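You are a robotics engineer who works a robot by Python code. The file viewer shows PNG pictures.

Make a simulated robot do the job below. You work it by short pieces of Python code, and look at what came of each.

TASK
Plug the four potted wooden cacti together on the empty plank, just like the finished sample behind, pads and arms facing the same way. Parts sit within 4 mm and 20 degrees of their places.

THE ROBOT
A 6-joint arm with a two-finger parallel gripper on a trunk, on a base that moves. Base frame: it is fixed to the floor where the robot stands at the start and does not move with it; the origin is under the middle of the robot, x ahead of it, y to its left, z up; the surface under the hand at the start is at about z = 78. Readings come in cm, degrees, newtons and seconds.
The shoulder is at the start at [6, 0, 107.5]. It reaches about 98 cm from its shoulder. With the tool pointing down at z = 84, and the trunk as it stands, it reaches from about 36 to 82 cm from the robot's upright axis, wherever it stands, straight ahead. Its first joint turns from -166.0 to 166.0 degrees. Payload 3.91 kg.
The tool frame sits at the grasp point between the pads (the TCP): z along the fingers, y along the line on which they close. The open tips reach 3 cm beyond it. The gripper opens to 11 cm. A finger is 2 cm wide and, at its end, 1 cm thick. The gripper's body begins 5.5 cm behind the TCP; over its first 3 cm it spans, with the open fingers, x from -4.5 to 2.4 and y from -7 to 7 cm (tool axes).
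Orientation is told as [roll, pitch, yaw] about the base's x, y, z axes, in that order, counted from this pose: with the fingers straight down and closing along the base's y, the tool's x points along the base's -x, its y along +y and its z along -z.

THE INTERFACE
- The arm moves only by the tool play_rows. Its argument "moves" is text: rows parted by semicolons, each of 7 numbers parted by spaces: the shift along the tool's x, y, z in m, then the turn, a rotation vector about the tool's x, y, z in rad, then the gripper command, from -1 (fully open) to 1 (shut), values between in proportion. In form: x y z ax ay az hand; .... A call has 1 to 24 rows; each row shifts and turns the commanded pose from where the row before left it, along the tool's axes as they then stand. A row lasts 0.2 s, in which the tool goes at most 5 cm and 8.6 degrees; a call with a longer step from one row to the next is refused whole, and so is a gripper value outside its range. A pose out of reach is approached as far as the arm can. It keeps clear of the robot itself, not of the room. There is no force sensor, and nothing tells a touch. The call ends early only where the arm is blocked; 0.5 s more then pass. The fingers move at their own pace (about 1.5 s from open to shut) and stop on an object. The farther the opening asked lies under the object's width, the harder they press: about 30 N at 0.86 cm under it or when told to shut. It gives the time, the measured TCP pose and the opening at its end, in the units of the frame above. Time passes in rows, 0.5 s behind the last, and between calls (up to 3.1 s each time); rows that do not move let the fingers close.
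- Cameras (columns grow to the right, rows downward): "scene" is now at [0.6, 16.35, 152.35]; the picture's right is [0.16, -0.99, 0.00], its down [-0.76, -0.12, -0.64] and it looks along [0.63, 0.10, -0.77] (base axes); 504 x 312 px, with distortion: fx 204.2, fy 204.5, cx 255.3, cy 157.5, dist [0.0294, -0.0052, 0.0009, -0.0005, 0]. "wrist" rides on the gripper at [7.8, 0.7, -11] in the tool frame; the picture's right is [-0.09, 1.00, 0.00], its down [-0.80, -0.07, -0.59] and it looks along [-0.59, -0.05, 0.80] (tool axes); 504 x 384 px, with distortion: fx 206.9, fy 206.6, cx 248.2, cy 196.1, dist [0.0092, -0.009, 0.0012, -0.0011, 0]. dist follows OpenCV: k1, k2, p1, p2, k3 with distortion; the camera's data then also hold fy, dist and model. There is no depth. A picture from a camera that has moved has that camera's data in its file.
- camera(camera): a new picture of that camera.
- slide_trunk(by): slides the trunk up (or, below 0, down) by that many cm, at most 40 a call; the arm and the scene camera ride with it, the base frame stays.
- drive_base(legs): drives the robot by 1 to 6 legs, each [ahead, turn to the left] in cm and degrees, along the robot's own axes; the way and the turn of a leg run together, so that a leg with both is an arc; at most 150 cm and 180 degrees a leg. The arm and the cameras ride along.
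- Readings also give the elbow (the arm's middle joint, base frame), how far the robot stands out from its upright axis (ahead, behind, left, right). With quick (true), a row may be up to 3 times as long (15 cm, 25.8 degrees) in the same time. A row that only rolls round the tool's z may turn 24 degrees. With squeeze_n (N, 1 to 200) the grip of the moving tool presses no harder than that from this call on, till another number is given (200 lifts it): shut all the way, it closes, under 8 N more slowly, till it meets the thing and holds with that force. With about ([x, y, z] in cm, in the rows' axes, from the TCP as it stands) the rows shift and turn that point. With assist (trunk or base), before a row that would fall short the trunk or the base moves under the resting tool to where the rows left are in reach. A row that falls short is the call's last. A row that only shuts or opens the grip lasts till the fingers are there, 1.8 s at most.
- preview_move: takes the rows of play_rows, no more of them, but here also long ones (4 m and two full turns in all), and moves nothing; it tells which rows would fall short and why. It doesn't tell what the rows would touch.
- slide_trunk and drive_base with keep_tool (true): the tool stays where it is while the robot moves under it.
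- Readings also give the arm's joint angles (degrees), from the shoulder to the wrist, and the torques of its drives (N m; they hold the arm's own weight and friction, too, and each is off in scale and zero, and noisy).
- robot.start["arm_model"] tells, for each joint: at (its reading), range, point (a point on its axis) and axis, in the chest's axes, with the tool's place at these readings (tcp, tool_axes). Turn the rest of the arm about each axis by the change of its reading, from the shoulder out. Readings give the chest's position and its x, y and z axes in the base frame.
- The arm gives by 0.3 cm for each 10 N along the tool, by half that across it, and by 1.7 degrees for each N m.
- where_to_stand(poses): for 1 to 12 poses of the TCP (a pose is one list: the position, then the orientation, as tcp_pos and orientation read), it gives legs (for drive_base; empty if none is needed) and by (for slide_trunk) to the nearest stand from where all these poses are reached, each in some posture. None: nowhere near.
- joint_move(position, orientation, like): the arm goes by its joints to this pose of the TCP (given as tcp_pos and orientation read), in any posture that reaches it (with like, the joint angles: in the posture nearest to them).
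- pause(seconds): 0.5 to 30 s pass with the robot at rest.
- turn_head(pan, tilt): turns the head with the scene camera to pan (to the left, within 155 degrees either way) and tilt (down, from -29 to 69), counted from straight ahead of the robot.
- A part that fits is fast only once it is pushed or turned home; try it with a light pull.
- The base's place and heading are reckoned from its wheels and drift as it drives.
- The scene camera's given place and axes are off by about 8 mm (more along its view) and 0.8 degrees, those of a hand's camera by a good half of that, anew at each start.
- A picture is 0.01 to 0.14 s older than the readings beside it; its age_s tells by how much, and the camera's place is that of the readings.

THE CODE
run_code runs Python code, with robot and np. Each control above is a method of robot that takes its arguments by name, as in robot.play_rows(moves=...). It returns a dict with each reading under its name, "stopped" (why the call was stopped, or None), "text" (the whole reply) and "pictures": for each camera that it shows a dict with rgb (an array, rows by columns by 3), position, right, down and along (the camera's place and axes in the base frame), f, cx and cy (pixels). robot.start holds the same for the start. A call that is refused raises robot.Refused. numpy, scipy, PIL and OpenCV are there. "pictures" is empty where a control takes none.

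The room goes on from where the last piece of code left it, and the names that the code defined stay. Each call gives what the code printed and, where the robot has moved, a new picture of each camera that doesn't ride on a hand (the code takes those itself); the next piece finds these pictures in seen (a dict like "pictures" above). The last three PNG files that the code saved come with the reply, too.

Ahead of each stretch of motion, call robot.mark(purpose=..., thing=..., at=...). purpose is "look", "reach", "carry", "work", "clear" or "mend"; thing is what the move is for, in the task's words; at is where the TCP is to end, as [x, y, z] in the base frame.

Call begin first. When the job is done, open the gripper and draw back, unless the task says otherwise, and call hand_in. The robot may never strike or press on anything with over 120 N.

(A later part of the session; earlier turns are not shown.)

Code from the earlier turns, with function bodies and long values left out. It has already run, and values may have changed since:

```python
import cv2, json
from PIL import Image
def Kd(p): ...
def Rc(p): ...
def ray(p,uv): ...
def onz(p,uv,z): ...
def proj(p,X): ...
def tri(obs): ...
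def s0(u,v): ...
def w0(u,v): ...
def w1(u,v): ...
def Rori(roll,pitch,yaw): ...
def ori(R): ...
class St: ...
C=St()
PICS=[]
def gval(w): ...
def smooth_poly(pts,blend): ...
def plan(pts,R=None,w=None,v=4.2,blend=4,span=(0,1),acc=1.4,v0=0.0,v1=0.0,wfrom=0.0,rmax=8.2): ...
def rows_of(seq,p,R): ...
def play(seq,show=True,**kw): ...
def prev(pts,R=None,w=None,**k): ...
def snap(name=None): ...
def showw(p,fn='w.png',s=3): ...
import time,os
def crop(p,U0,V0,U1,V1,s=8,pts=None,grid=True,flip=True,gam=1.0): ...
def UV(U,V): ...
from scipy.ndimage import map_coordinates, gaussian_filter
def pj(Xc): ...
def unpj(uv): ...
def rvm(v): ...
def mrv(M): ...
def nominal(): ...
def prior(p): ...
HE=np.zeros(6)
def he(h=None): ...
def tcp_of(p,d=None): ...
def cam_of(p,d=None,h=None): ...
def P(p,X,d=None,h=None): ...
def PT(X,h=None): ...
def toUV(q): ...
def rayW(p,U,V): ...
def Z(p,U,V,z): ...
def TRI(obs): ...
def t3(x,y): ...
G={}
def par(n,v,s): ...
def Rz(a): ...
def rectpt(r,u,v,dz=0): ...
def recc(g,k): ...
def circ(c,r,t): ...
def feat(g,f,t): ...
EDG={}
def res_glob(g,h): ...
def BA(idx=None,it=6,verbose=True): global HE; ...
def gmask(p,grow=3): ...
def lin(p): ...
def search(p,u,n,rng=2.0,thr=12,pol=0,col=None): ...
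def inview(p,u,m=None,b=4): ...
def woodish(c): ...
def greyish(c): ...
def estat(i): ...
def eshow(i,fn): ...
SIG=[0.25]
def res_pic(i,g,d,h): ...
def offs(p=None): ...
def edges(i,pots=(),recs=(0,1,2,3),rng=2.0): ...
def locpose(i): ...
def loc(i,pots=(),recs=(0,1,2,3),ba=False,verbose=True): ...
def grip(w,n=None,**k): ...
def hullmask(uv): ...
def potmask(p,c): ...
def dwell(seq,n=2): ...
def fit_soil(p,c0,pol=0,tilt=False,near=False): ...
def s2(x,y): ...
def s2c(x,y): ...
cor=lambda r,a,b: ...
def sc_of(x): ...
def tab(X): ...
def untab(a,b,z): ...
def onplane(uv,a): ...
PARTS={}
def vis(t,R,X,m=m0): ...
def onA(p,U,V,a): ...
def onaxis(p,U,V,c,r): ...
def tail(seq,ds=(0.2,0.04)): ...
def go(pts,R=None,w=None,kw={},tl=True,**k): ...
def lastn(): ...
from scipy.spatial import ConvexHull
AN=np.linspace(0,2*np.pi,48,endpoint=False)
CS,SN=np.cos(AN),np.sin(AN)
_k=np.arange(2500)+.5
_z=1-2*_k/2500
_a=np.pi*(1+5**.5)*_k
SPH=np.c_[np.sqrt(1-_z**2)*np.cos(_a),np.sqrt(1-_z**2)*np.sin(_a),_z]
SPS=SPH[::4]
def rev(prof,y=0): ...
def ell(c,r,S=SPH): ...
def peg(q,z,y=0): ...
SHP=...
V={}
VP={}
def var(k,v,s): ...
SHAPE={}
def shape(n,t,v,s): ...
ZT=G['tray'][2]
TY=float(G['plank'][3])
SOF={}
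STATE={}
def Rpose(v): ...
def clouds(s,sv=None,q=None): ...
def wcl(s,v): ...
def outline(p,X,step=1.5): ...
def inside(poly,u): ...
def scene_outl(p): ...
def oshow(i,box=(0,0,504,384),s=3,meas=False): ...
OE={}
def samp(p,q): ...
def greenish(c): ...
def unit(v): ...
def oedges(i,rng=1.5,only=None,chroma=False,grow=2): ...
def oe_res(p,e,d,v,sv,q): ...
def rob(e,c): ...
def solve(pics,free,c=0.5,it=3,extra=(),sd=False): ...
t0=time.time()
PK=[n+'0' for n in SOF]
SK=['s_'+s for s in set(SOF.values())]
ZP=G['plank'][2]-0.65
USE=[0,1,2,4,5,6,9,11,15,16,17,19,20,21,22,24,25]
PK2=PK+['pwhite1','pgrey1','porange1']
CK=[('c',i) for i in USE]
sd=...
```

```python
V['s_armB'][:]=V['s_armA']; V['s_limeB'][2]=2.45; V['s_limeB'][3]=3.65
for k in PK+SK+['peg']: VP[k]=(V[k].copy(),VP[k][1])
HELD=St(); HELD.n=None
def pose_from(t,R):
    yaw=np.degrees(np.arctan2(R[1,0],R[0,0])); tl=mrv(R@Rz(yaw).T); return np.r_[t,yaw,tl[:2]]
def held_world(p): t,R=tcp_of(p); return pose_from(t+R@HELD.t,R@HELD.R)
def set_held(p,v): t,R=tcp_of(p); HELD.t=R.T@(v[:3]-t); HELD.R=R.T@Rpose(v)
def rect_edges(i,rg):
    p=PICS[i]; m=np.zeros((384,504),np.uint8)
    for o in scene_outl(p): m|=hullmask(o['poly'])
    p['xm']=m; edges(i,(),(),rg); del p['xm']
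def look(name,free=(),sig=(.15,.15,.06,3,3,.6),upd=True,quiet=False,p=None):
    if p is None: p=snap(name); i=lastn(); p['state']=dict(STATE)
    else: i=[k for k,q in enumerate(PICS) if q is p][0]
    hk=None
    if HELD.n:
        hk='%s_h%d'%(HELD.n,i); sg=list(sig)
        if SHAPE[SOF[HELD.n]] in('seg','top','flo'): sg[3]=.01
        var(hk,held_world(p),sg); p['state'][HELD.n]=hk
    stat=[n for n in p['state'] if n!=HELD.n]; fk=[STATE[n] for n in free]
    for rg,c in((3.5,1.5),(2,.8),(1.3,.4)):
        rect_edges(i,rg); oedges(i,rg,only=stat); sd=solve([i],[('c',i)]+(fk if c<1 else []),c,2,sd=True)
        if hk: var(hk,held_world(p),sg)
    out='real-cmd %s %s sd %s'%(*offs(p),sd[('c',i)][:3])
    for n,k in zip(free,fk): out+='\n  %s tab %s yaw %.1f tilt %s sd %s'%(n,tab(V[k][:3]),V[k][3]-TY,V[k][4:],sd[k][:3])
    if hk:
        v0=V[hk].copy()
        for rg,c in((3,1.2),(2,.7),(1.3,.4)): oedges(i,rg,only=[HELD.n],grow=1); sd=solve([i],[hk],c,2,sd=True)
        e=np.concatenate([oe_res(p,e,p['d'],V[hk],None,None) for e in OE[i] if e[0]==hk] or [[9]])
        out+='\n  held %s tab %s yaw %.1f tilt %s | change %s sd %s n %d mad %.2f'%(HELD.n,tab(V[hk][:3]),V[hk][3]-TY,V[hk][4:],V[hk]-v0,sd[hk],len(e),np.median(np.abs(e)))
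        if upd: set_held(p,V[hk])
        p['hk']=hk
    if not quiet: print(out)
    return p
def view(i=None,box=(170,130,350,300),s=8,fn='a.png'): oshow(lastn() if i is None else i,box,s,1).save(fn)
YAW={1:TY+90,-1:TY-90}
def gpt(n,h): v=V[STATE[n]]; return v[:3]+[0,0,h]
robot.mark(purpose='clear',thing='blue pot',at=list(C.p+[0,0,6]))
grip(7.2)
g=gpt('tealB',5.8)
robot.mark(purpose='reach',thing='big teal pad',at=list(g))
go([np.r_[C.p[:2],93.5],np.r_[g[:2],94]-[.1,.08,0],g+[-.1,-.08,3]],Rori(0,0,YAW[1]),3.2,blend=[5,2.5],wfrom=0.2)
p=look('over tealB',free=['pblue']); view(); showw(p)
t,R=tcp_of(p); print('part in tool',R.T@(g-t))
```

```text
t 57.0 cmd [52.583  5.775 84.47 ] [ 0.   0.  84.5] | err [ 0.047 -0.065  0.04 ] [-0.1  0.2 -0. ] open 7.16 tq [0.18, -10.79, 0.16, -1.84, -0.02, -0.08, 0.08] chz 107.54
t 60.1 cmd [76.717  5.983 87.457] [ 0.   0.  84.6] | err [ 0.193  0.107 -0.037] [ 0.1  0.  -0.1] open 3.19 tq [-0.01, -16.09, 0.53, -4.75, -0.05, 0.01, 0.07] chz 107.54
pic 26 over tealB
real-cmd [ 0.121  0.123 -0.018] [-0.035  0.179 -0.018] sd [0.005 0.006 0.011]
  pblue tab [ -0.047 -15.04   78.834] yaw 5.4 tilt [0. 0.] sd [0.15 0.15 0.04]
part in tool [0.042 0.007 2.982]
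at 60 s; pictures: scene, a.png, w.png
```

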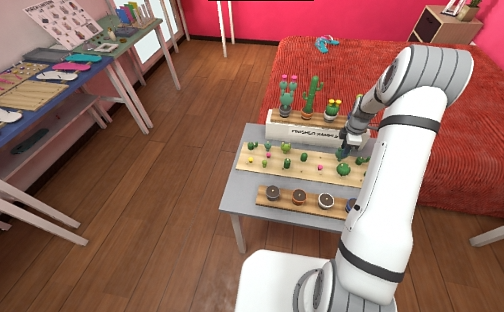

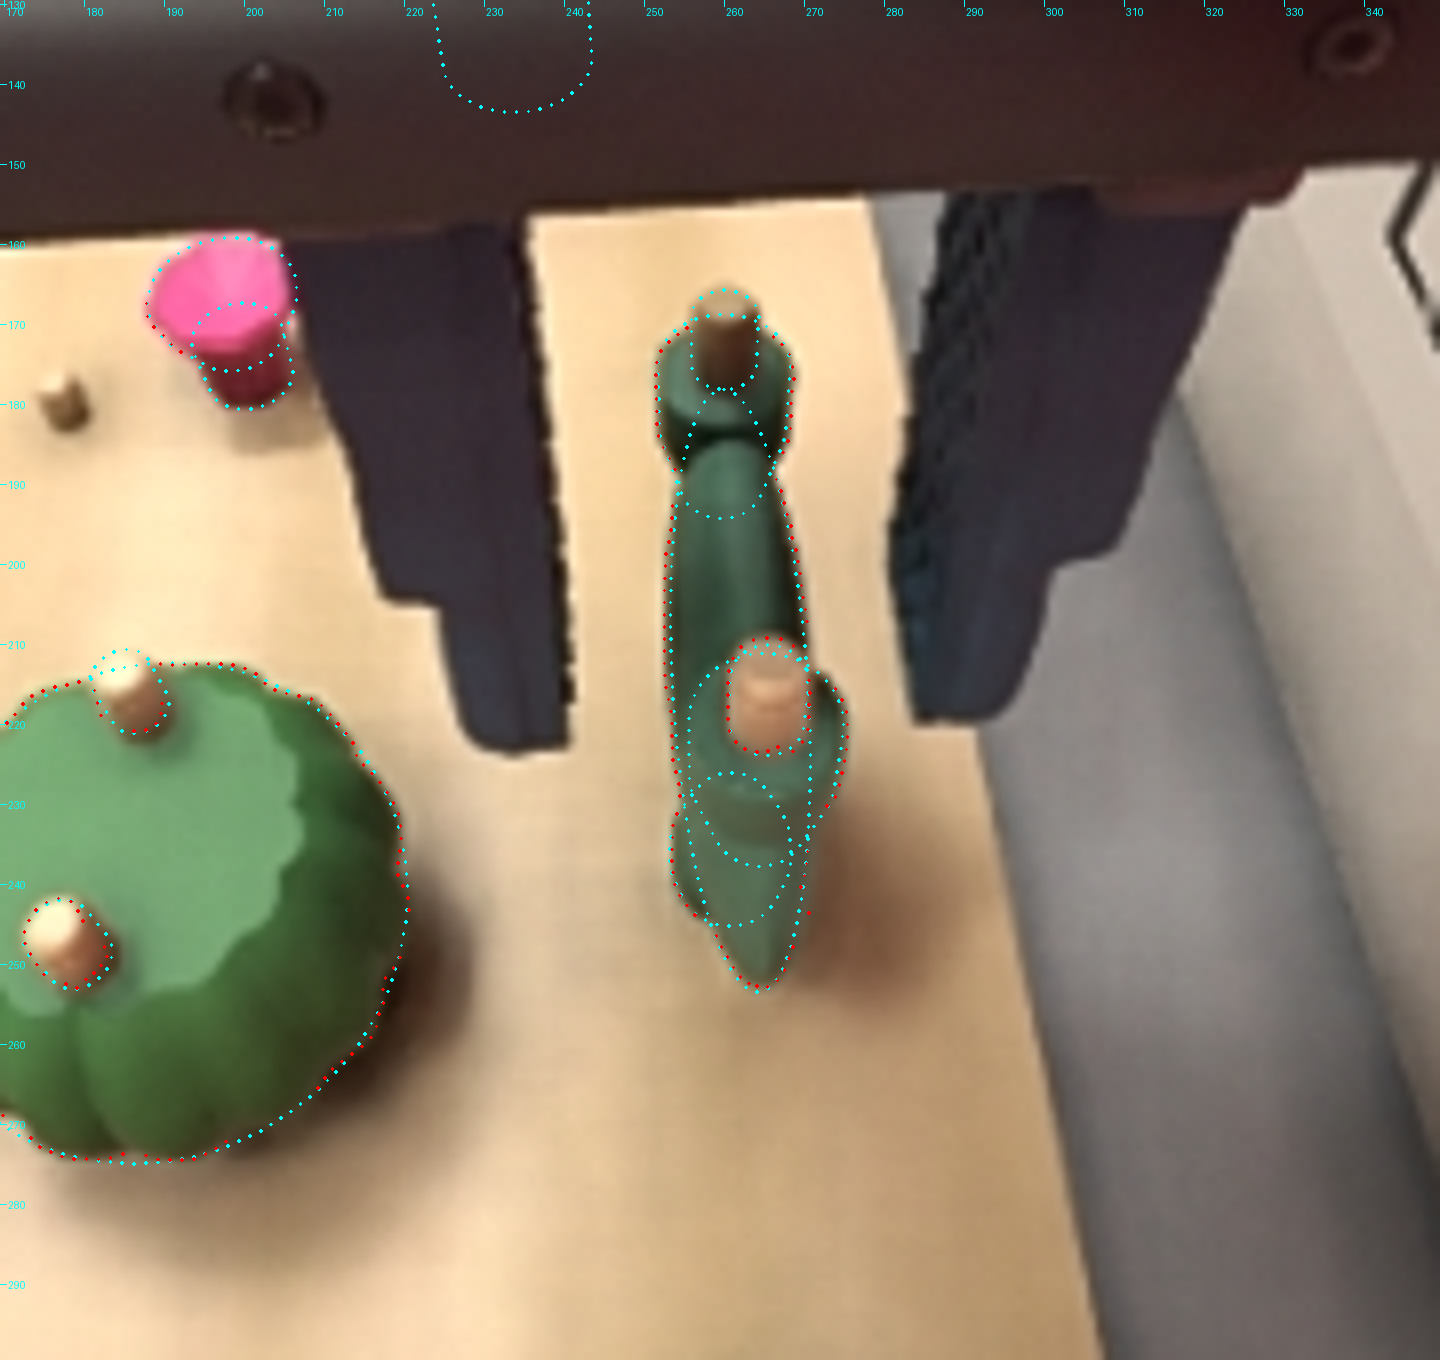

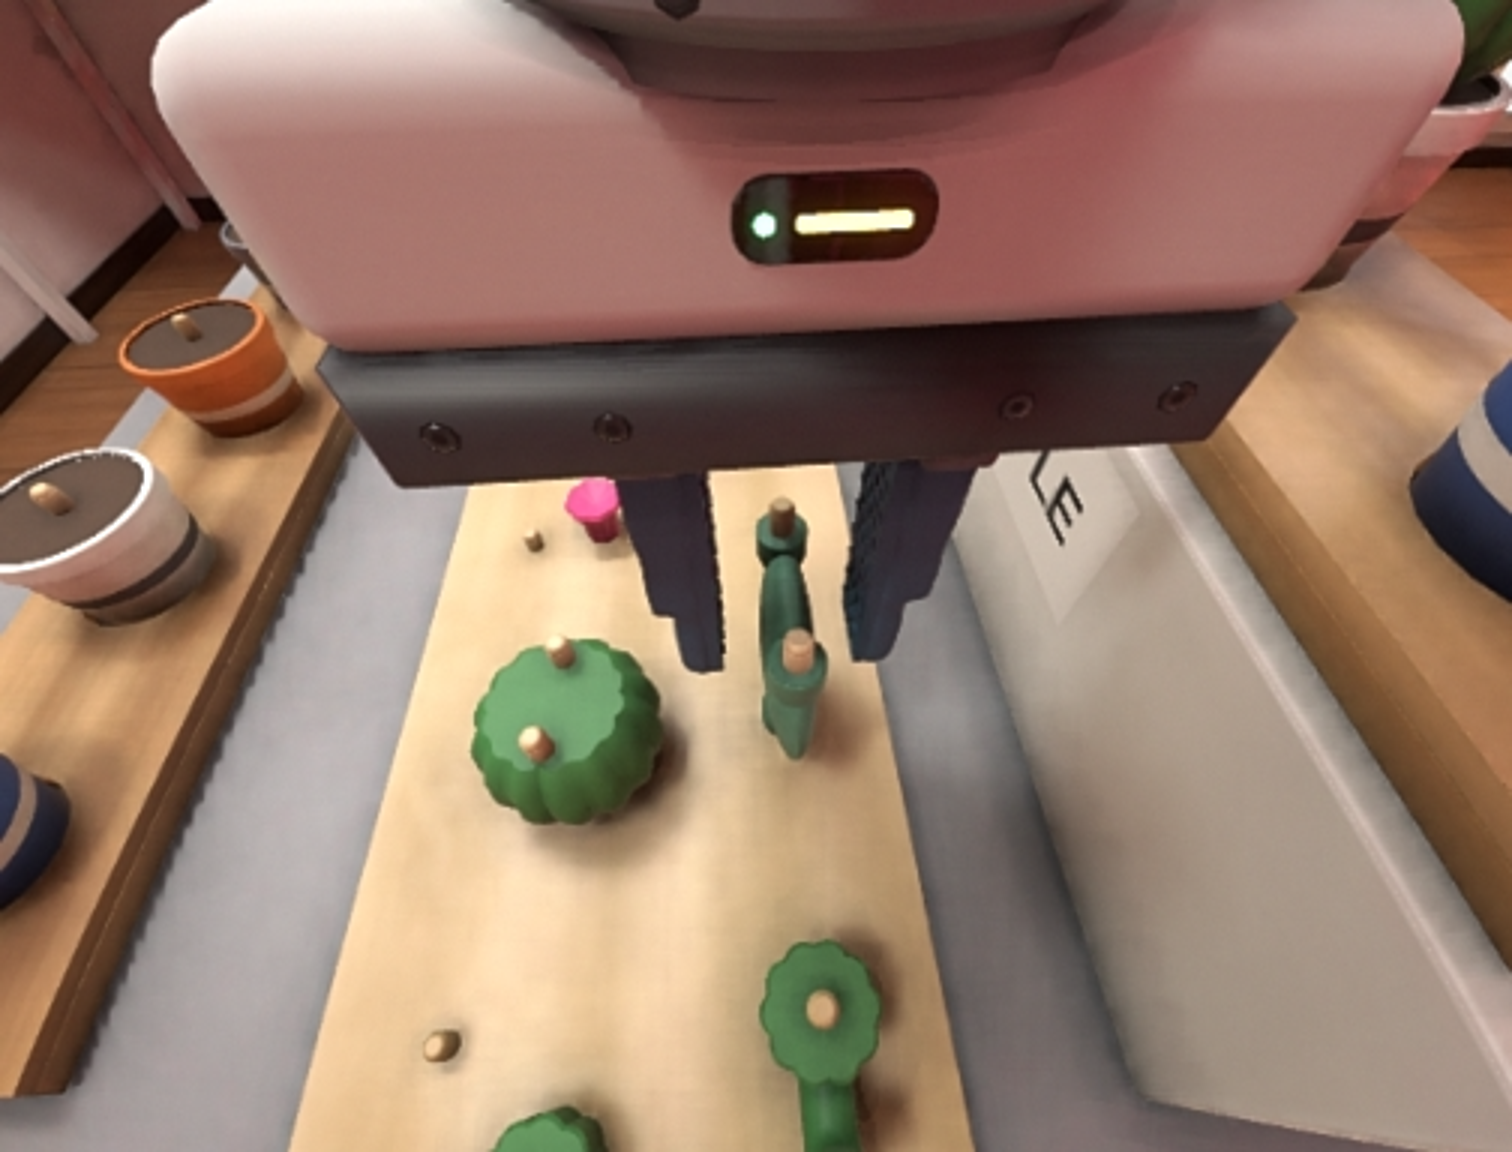

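```python
def refit(pics,objs,shapes,extra_free=(),show=True):
    fr=list(objs)+['s_'+s for s in shapes]+list(extra_free)
    for _ in range(2):
        for i in pics: oedges(i,1.3)
        sd=solve(pics,fr,.4,2,sd=True)
    if show:
        for k in fr:
            if isinstance(k,tuple): continue
            print(k,np.r_[tab(V[k][:3]),V[k][3]-TY,V[k][4:]] if not k.startswith('s_') and k!='peg' else V[k],sd[k])
USE.append(26)
refit(USE,['tealB0','barrel0','armB0','porange1'],['tealB','barrel','armB'],['peg',('c',26)])
GC=np.array([0,0.06,0])   # true centre of the jaws in my calibrated tool frame
def down_to(n,h,w,p):
    t,R=tcp_of(p); d=gpt(n,h)-(t+R@GC); print('move',d)
    go([C.p+d*[1,1,0.35],C.p+d],None,w,blend=0.6,acc=0.9)
down_to('tealB',5.8,2.4,p)
grip(0,25)
def take(n,name=None):
    p=snap(name or n+' gripped'); p['state']=dict(STATE); i=lastn()
    for rg,c in((3.5,1.5),(2,.8),(1.3,.4)):
        rect_edges(i,rg); oedges(i,rg,only=[k for k in STATE if k!=n]); solve([i],[('c',i)],c,2)
    HELD.n=n; set_held(p,V[STATE[n]]); print('in hand before',HELD.t)
    look(None,p=p,sig=(.1,.1,.03,3,1.5,1.5)); print('in hand',HELD.t); return p
p=take('tealB'); view()
```

```text
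tealB0 [ 23.99  -12.327  78.654   0.022   0.      0.   ] [0.005 0.004 0.01  0.134 0.01  0.01 ]
barrel0 [ 17.418 -13.035  78.74   -5.492   0.      0.   ] [0.006 0.005 0.015 0.249 0.01  0.01 ]
armB0 [ 23.987 -20.479  78.673  -0.001   0.      0.   ] [0.009 0.007 0.018 2.536 0.01  0.01 ]
porange1 [ 0.095  4.914 78.825  5.435  0.     0.   ] [0.034 0.045 0.019 0.01  0.01  0.01 ]
s_tealB [0.702 2.882 3.683 4.843 0.764 1.9   7.955 0.659] [0.011 0.009 0.036 0.031 0.005 0.007 0.015 0.006]
s_barrel [2.736 4.221 1.377 1.5   1.636 0.621] [0.006 0.017 0.005 0.3   0.024 0.013]
s_armB [1.331 3.03  2.91  4.369 0.613] [0.007 0.028 0.088 0.403 0.038]
peg [0.316 0.819] [0.002 0.006]
move [ 0.044 -0.046 -2.989]
t 61.4 cmd [76.761  5.936 84.468] [ 0.   0.  84.6] | err [ 0.149  0.134 -0.028] [ 0.2  0.  -0.1] open 2.39 tq [-0.4, -16.16, 0.14, -4.67, -0.02, -0.08, 0.15] chz 107.54
t 62.4 cmd [76.761  5.936 84.468] [ 0.   0.  84.6] | err [0.079 0.144 0.032] [ 0.2  0.  -0.1] open 1.31 tq [-0.49, -16.4, 0.4, -5.12, -0.07, 0.18, 0.11] chz 107.54
pic 27 tealB gripped
in hand before [ 0.015 -0.024  5.816]
real-cmd [0.069 0.153 0.003] [-0.107  0.248  0.008] sd [0.005 0.005 0.011]
  held tealB tab [ 24.07  -12.346  78.663] yaw 1.3 tilt [-0.763 -1.872] | change [ 0.078 -0.027  0.008  1.241 -0.764 -1.87 ] sd [0.014 0.028 0.029 0.333 0.206 0.115] n 47 mad 0.23
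in hand [ 0.034 -0.105  5.807]
at 62 s; pictures: scene, a.png
```

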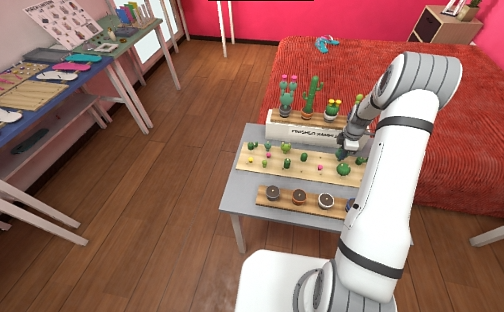

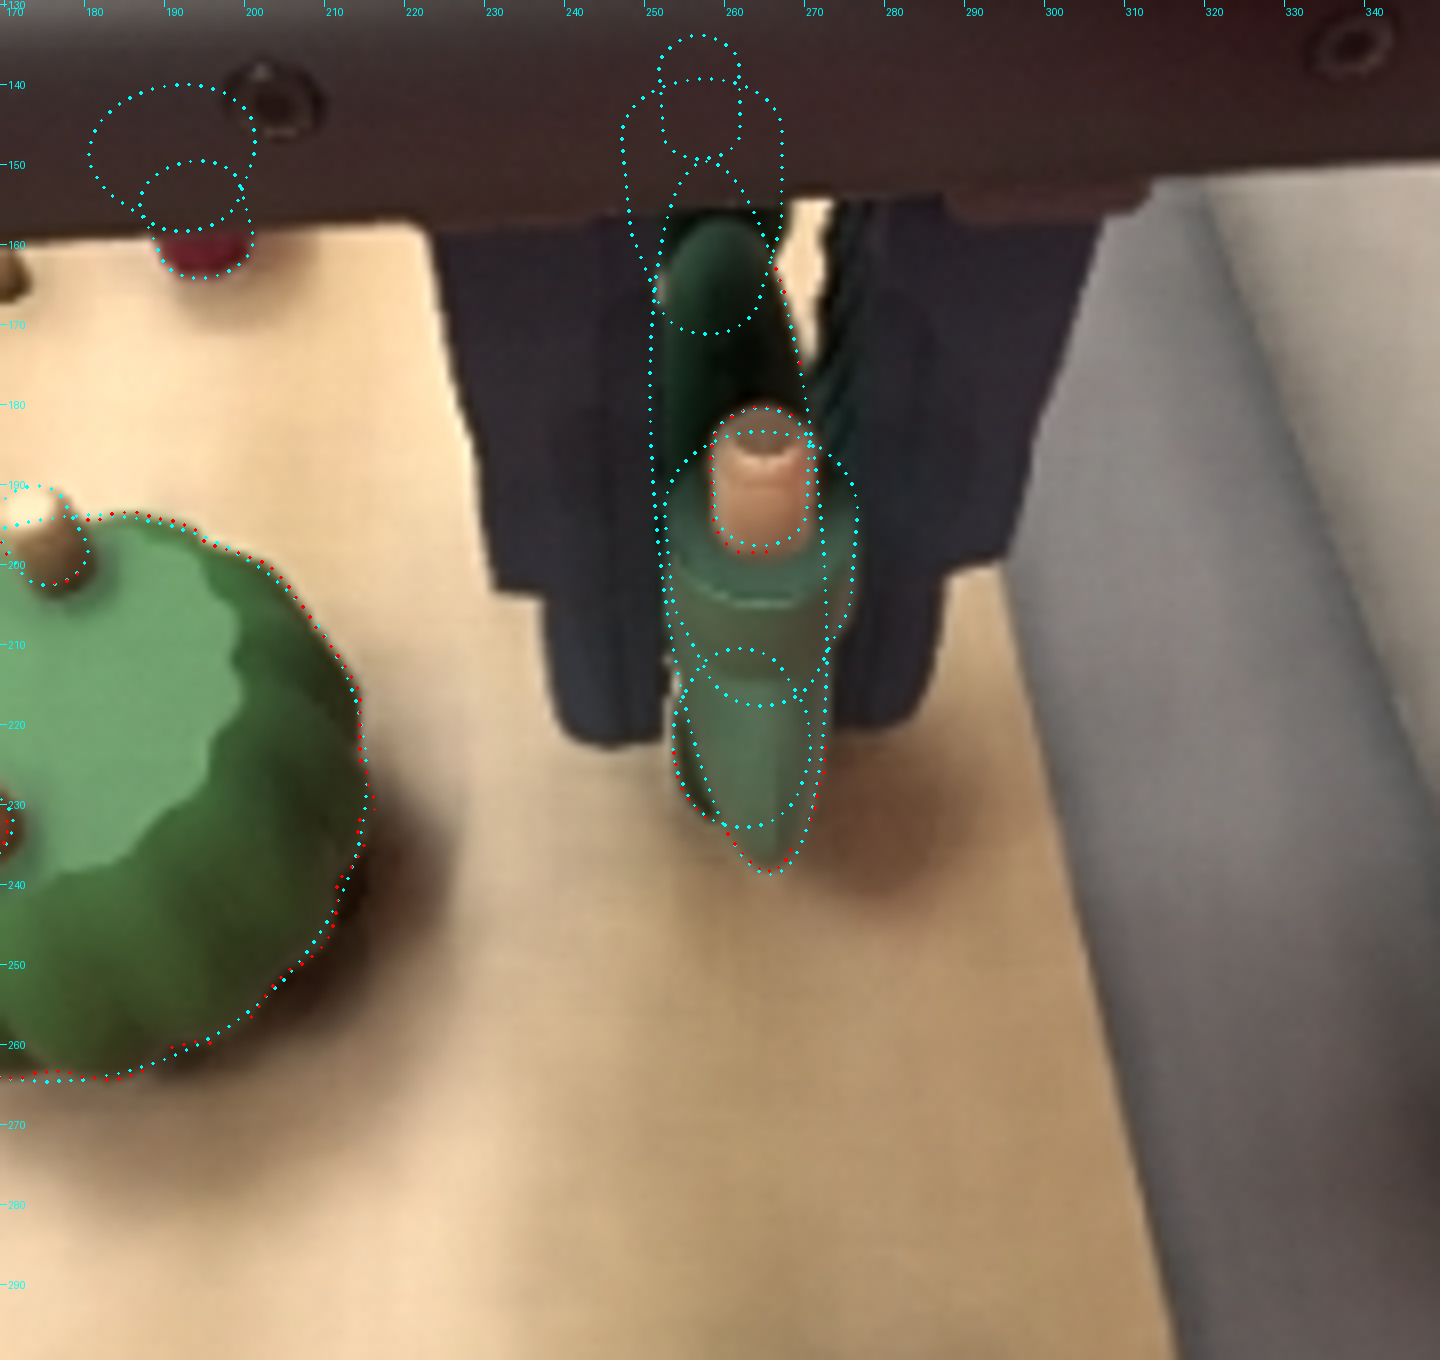

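```python
def pegpos(n,k=0):
    v=V[STATE[n]]; s=V['s_'+SOF[n]]; t=SHAPE[SOF[n]]
    q={'pot':lambda:[0,0,s[0]],'seg':lambda:[0,0,s[1]],'arm':lambda:[0,0,s[1]],'big':lambda:[0,k*s[5],s[6]],'smp':lambda:[0,0,s[5]],'bar':lambda:[0,k*s[2],s[1]]}[t]()
    return v[:3]+Rpose(v)@q
OFF=np.array([0.08,0.08,-0.02])
def carry(tgt,zc,Rn=None,via=(),hov=1.25,name='',span=(0.2,0.85),off=None):
    Rn=C.R if Rn is None else Rn; off=OFF if off is None else off
    e=tgt+[0,0,hov]-Rn@HELD.t-off; zt=zc+HELD.t[2]
    robot.mark(purpose='carry',thing=name,at=list(e-[0,0,hov]))
    p0=C.p.copy(); first=[(p0+[0,0,0.3],C.R,C.g),(p0+[0,0,1.0],C.R,C.g)]
    C.p=p0+[0,0,1.0]
    s=plan([np.r_[p0[:2],zt]]+[np.r_[q[:2],zt] for q in via]+[np.r_[e[:2],max(zt,e[2]+1.5)],e],Rn,blend=[3]+[6]*len(via)+[2.5],v0=1.0,span=span); C.p=p0
    return play(first+tail(s))
tg=pegpos('pgrey'); print(tg)
carry(tg,87.5,name='big teal pad')
p=look('tealB over grey',free=['pgrey']); view(); showw(p)
print('hole - peg',V[p['hk']][:3]-pegpos('pgrey'),HELD.t)
```

```text
[55.437 35.55  83.506]
t 66.3 cmd [55.256 35.514 90.583] [ 0.   0.  84.6] | err [ 0.084 -0.004 -0.243] [ 0.2  0.  -0.1] open 1.32 tq [-0.07, -9.76, 0.4, -2.89, -0.11, 0.01, 0.09] chz 107.54
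pic 28 tealB over grey
real-cmd [ 0.101 -0.01  -0.197] [0.014 0.299 0.096] sd [0.007 0.009 0.012]
  pgrey tab [-0.085 14.948 78.834] yaw 5.4 tilt [0. 0.] sd [0.013 0.017 0.038]
  held tealB tab [-0.136 14.913 84.602] yaw 1.2 tilt [-0.352 -1.44 ] | change [-0.038  0.002  0.024 -0.168  0.286  0.382] sd [0.024 0.025 0.057 0.401 0.252 0.127] n 44 mad 0.18
hole - peg [-0.054 -0.031  1.083] [ 0.035 -0.066  5.783]
at 66 s; pictures: scene, a.png, w.png
```

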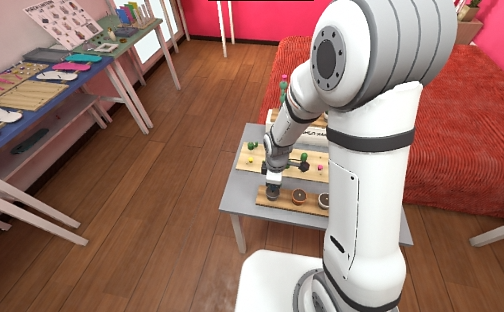

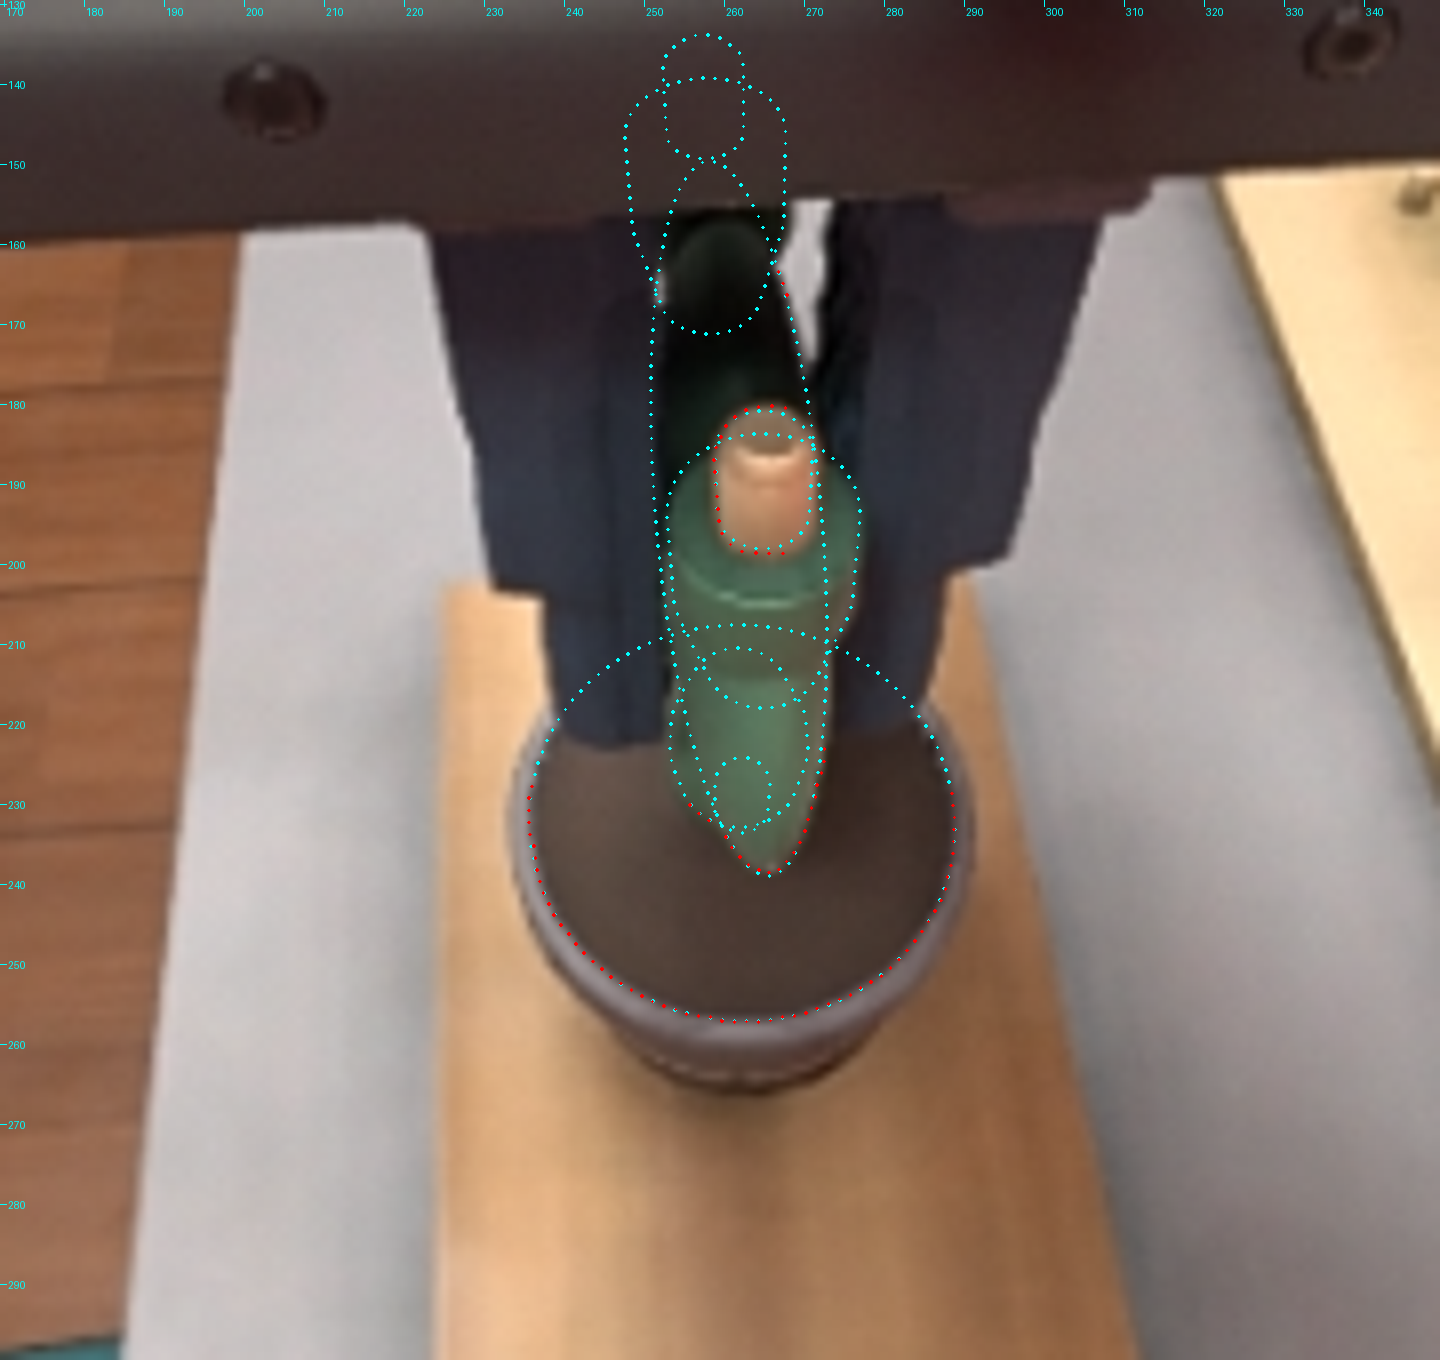

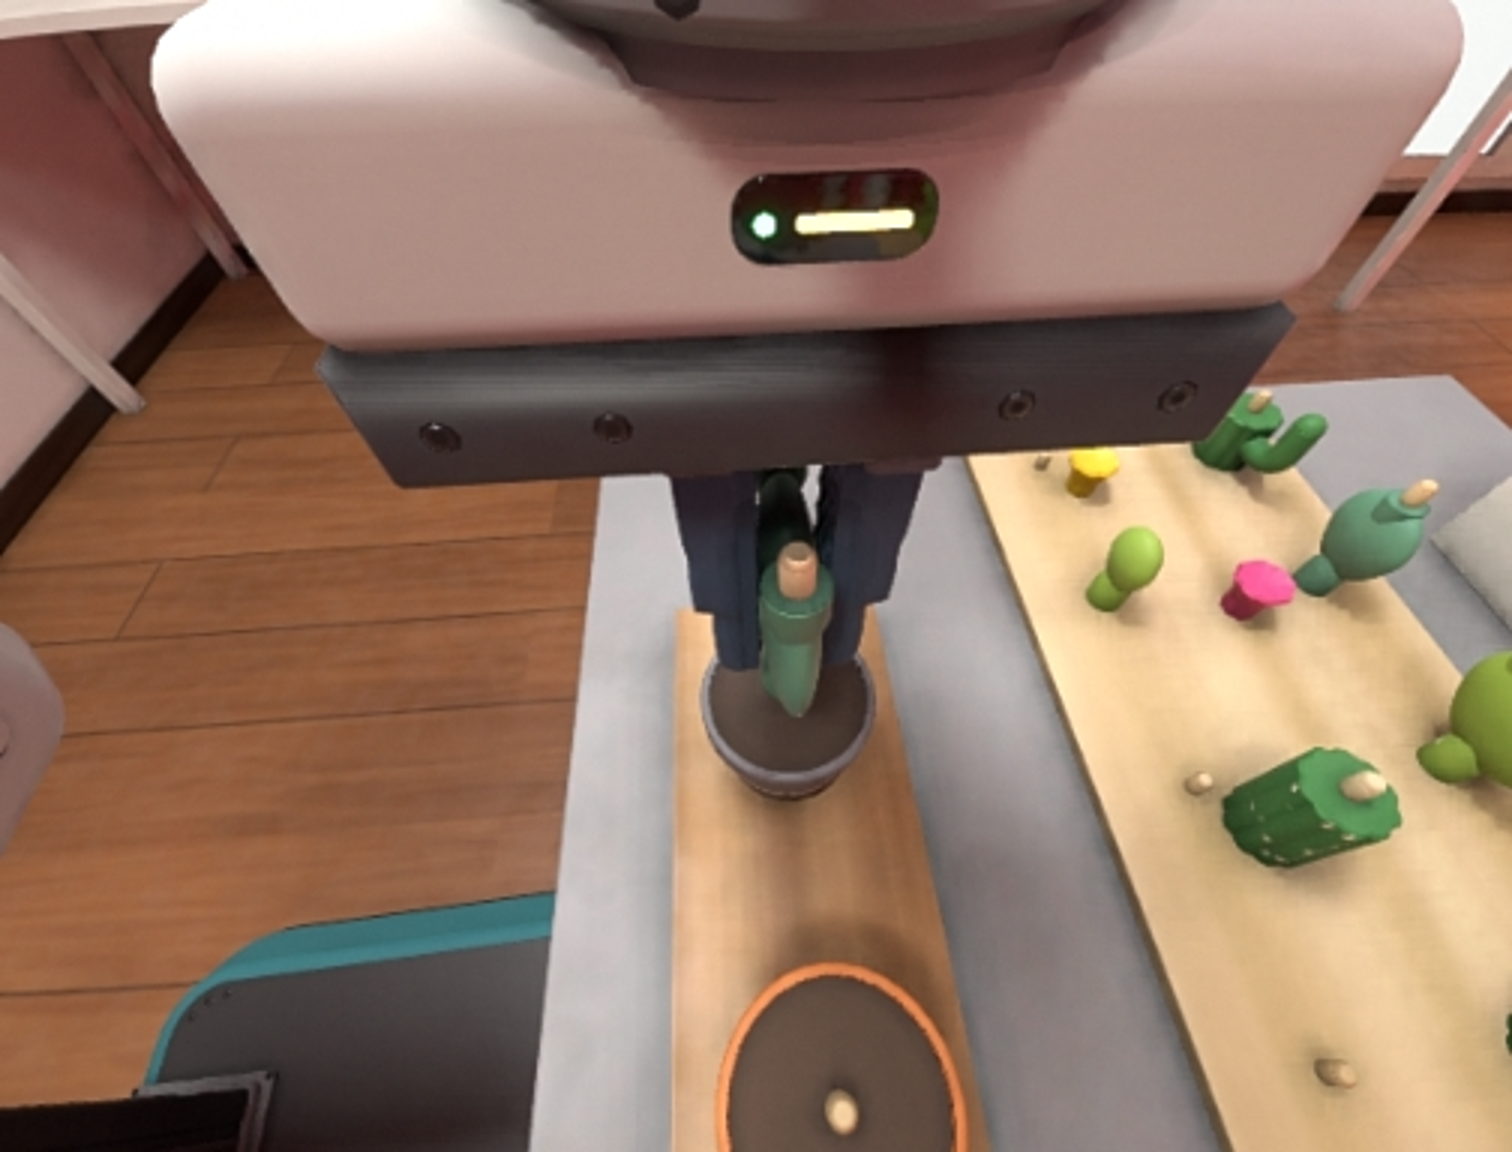

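```python
USE.append(28)
refit(USE,['pgrey1','porange1','limeB0'],['limeB'],[('c',28)])
def align(p,tgt,yaw=None,dz=(0.0,),untilt=True):
    # poses that bring the held part's hole over tgt, upright, at heights dz above it
    v=held_world(p); t,R=tcp_of(p); Rd=np.eye(3)
    if untilt: Rd=rvm([-v[4],-v[5],0])
    if yaw is not None: Rd=Rz((yaw-v[3]+90)%180-90)@Rd
    out=[]
    for z in dz:
        tn=tgt+[0,0,z]+Rd@(t-v[:3]); out.append((C.p+tn-t,Rd@C.R,C.g))
    return out
tg=pegpos('pgrey')
play(align(p,tg,TY,(1.05,0.95,0.7,0.45,0.35)))
p=look('tealB half'); view(); print('hole - peg',V[p['hk']][:3]-tg,HELD.t)
```

```text
pgrey1 [-0.096 14.997 78.825  5.435  0.     0.   ] [0.006 0.007 0.01  0.01  0.01  0.01 ]
porange1 [ 0.078  4.942 78.814  5.435  0.     0.   ] [0.007 0.01  0.008 0.01  0.01  0.01 ]
limeB0 [23.974 12.311 78.66  -1.083  0.     0.   ] [0.019 0.011 0.013 0.583 0.01  0.01 ]
s_limeB [0.743 2.33  2.527 3.744 0.785 1.544 6.14  0.614] [0.112 0.015 0.03  0.025 0.01  0.013 0.017 0.012]
t 67.6 cmd [55.447 35.537 89.847] [ 1.5 -0.2 83.4] | err [ 0.193  0.073 -0.167] [-0.3  0.2  0.1] open 1.32 tq [-0.09, -10.3, 0.87, -3.01, -0.15, 0.07, 0.16] chz 107.54
pic 29 tealB half
real-cmd [ 0.165  0.018 -0.142] [ 0.013 -0.078  0.209] sd [0.006 0.008 0.011]
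  held tealB tab [ 0.011 15.052 83.958] yaw 0.1 tilt [ 0.514 -0.506] | change [ 0.011  0.041  0.037 -0.036  0.553 -0.129] sd [0.027 0.03  0.059 0.402 0.3   0.156] n 41 mad 0.20
hole - peg [0.111 0.045 0.449] [-0.007 -0.072  5.747]
at 68 s; pictures: scene, a.png
```

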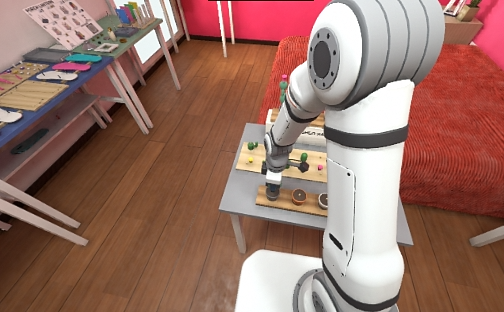

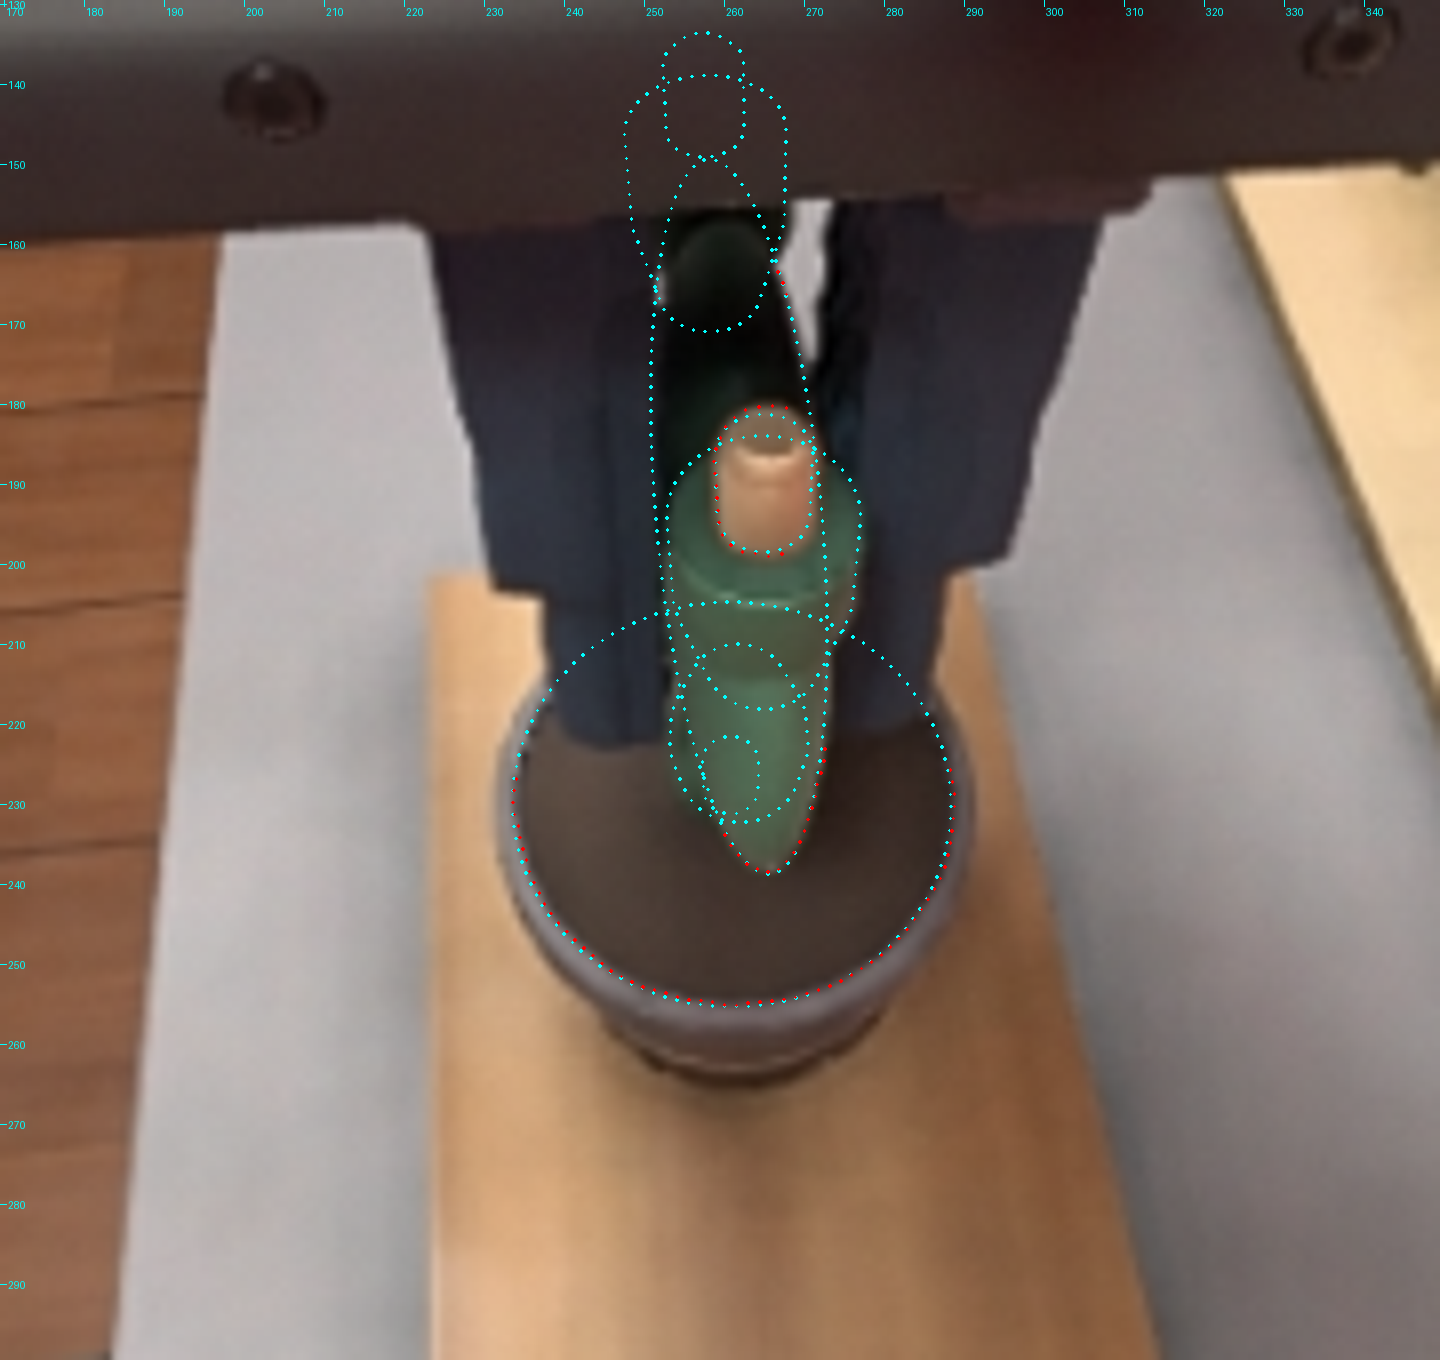

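```python
robot.mark(purpose='work',thing='big teal pad',at=list(C.p-[0,0,.45]))
p0=C.p.copy(); d=np.array([-0.09,-0.02,0])
play([(p0+d+[0,0,-z],C.R,1) for z in(0.15,0.4,0.65,0.85)])
p=look('tealB pressed',free=['pgrey']); view(); print('hole - peg',V[p['hk']][:3]-pegpos('pgrey'),HELD.t)
```

```text
t 68.7 cmd [55.357 35.517 88.997] [ 1.5 -0.2 83.4] | err [0.183 0.013 0.063] [-0.2 -0.   0.1] open 1.32 tq [-0.21, -8.36, 0.3, -2.03, 0.03, -0.14, 0.09] chz 107.56
pic 30 tealB pressed
real-cmd [0.248 0.04  0.049] [ 0.07  -0.057  0.187] sd [0.006 0.008 0.011]
  pgrey tab [-0.054 15.004 78.832] yaw 5.4 tilt [0. 0.] sd [0.012 0.017 0.037]
  held tealB tab [-0.027 15.04  83.352] yaw 0.3 tilt [ 0.623 -0.366] | change [-0.029 -0.017  0.052  0.235  0.053  0.119] sd [0.018 0.028 0.057 0.356 0.287 0.119] n 48 mad 0.22
hole - peg [ 0.03   0.033 -0.165] [ 0.013 -0.044  5.695]
at 69 s; pictures: scene, a.png
```

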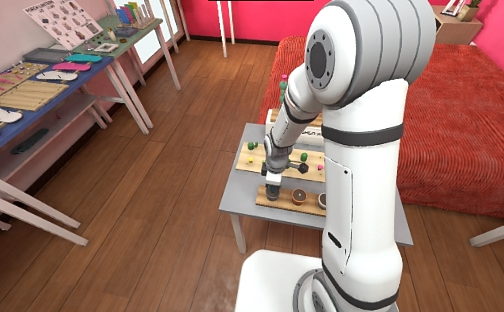

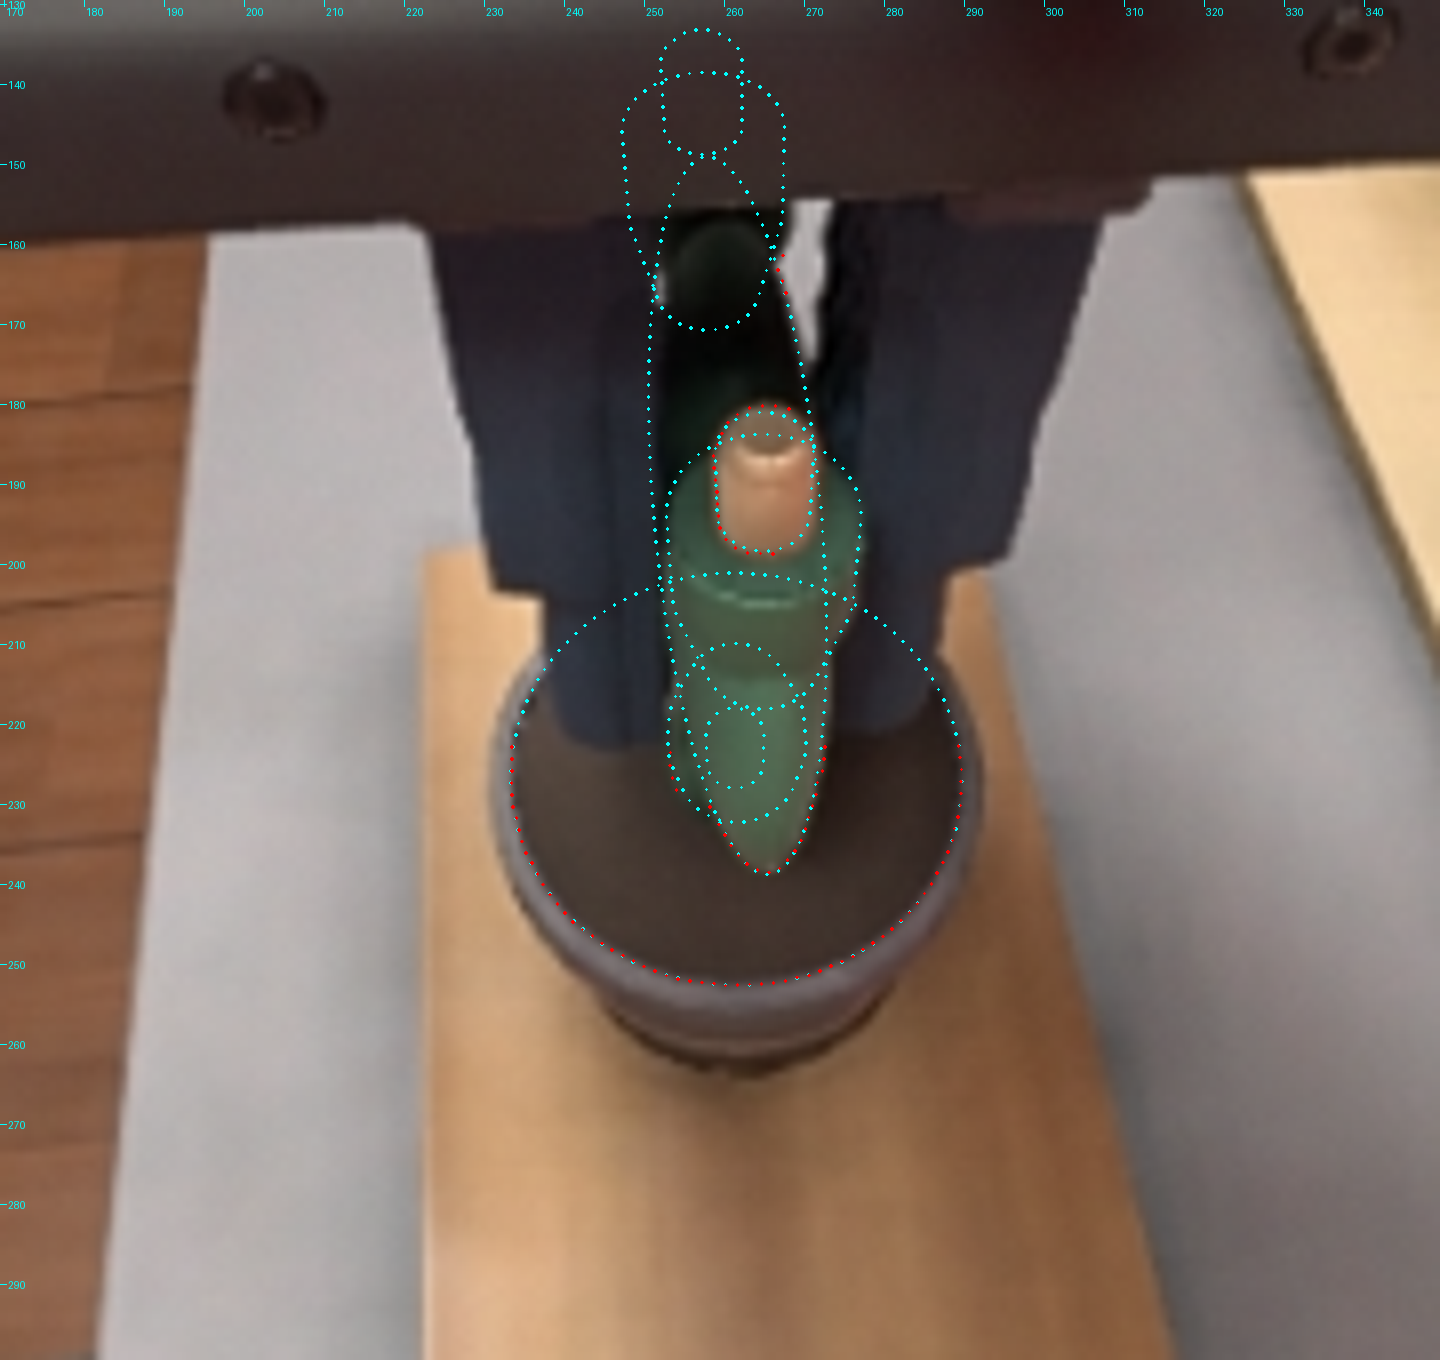

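```python
HELD.t[2]=5.81
p0=C.p.copy()
play([(p0+[0,0,-z],C.R,1) for z in(0.15,0.32)])
p=look('tealB pressed more',free=['pgrey'],upd=False); print('tcp z',tcp_of(p)[0][2],tcp_of(PICS[30])[0][2])
def diffimg(i,j,box=(215,150,315,280),s=8,fn='a.png'):
    a=crop(PICS[i],*box,s); b=crop(PICS[j],*box,s); im=Image.new('RGB',(a.width*2,a.height)); im.paste(a,(0,0)); im.paste(b,(a.width,0)); im.save(fn)
diffimg(30,31)
```

```text
t 69.6 cmd [55.357 35.517 88.677] [ 1.5 -0.2 83.4] | err [0.223 0.153 0.323] [-0.6 -0.   0.1] open 1.32 tq [-0.13, -7.26, 0.76, -0.91, 0.14, 0.08, 0.04] chz 107.56
pic 31 tealB pressed more
real-cmd [0.198 0.11  0.348] [ 0.028 -0.366  0.163] sd [0.006 0.008 0.011]
  pgrey tab [-0.076 15.02  78.832] yaw 5.4 tilt [0. 0.] sd [0.012 0.017 0.038]
  held tealB tab [-0.038 15.092 83.271] yaw 0.3 tilt [ 0.116 -0.727] | change [ 0.015 -0.014  0.056 -0.036 -0.466 -0.052] sd [0.018 0.028 0.056 0.358 0.269 0.114] n 44 mad 0.16
tcp z 89.02544437940783 89.04621493168214
at 70 s; pictures: scene, a.png
```

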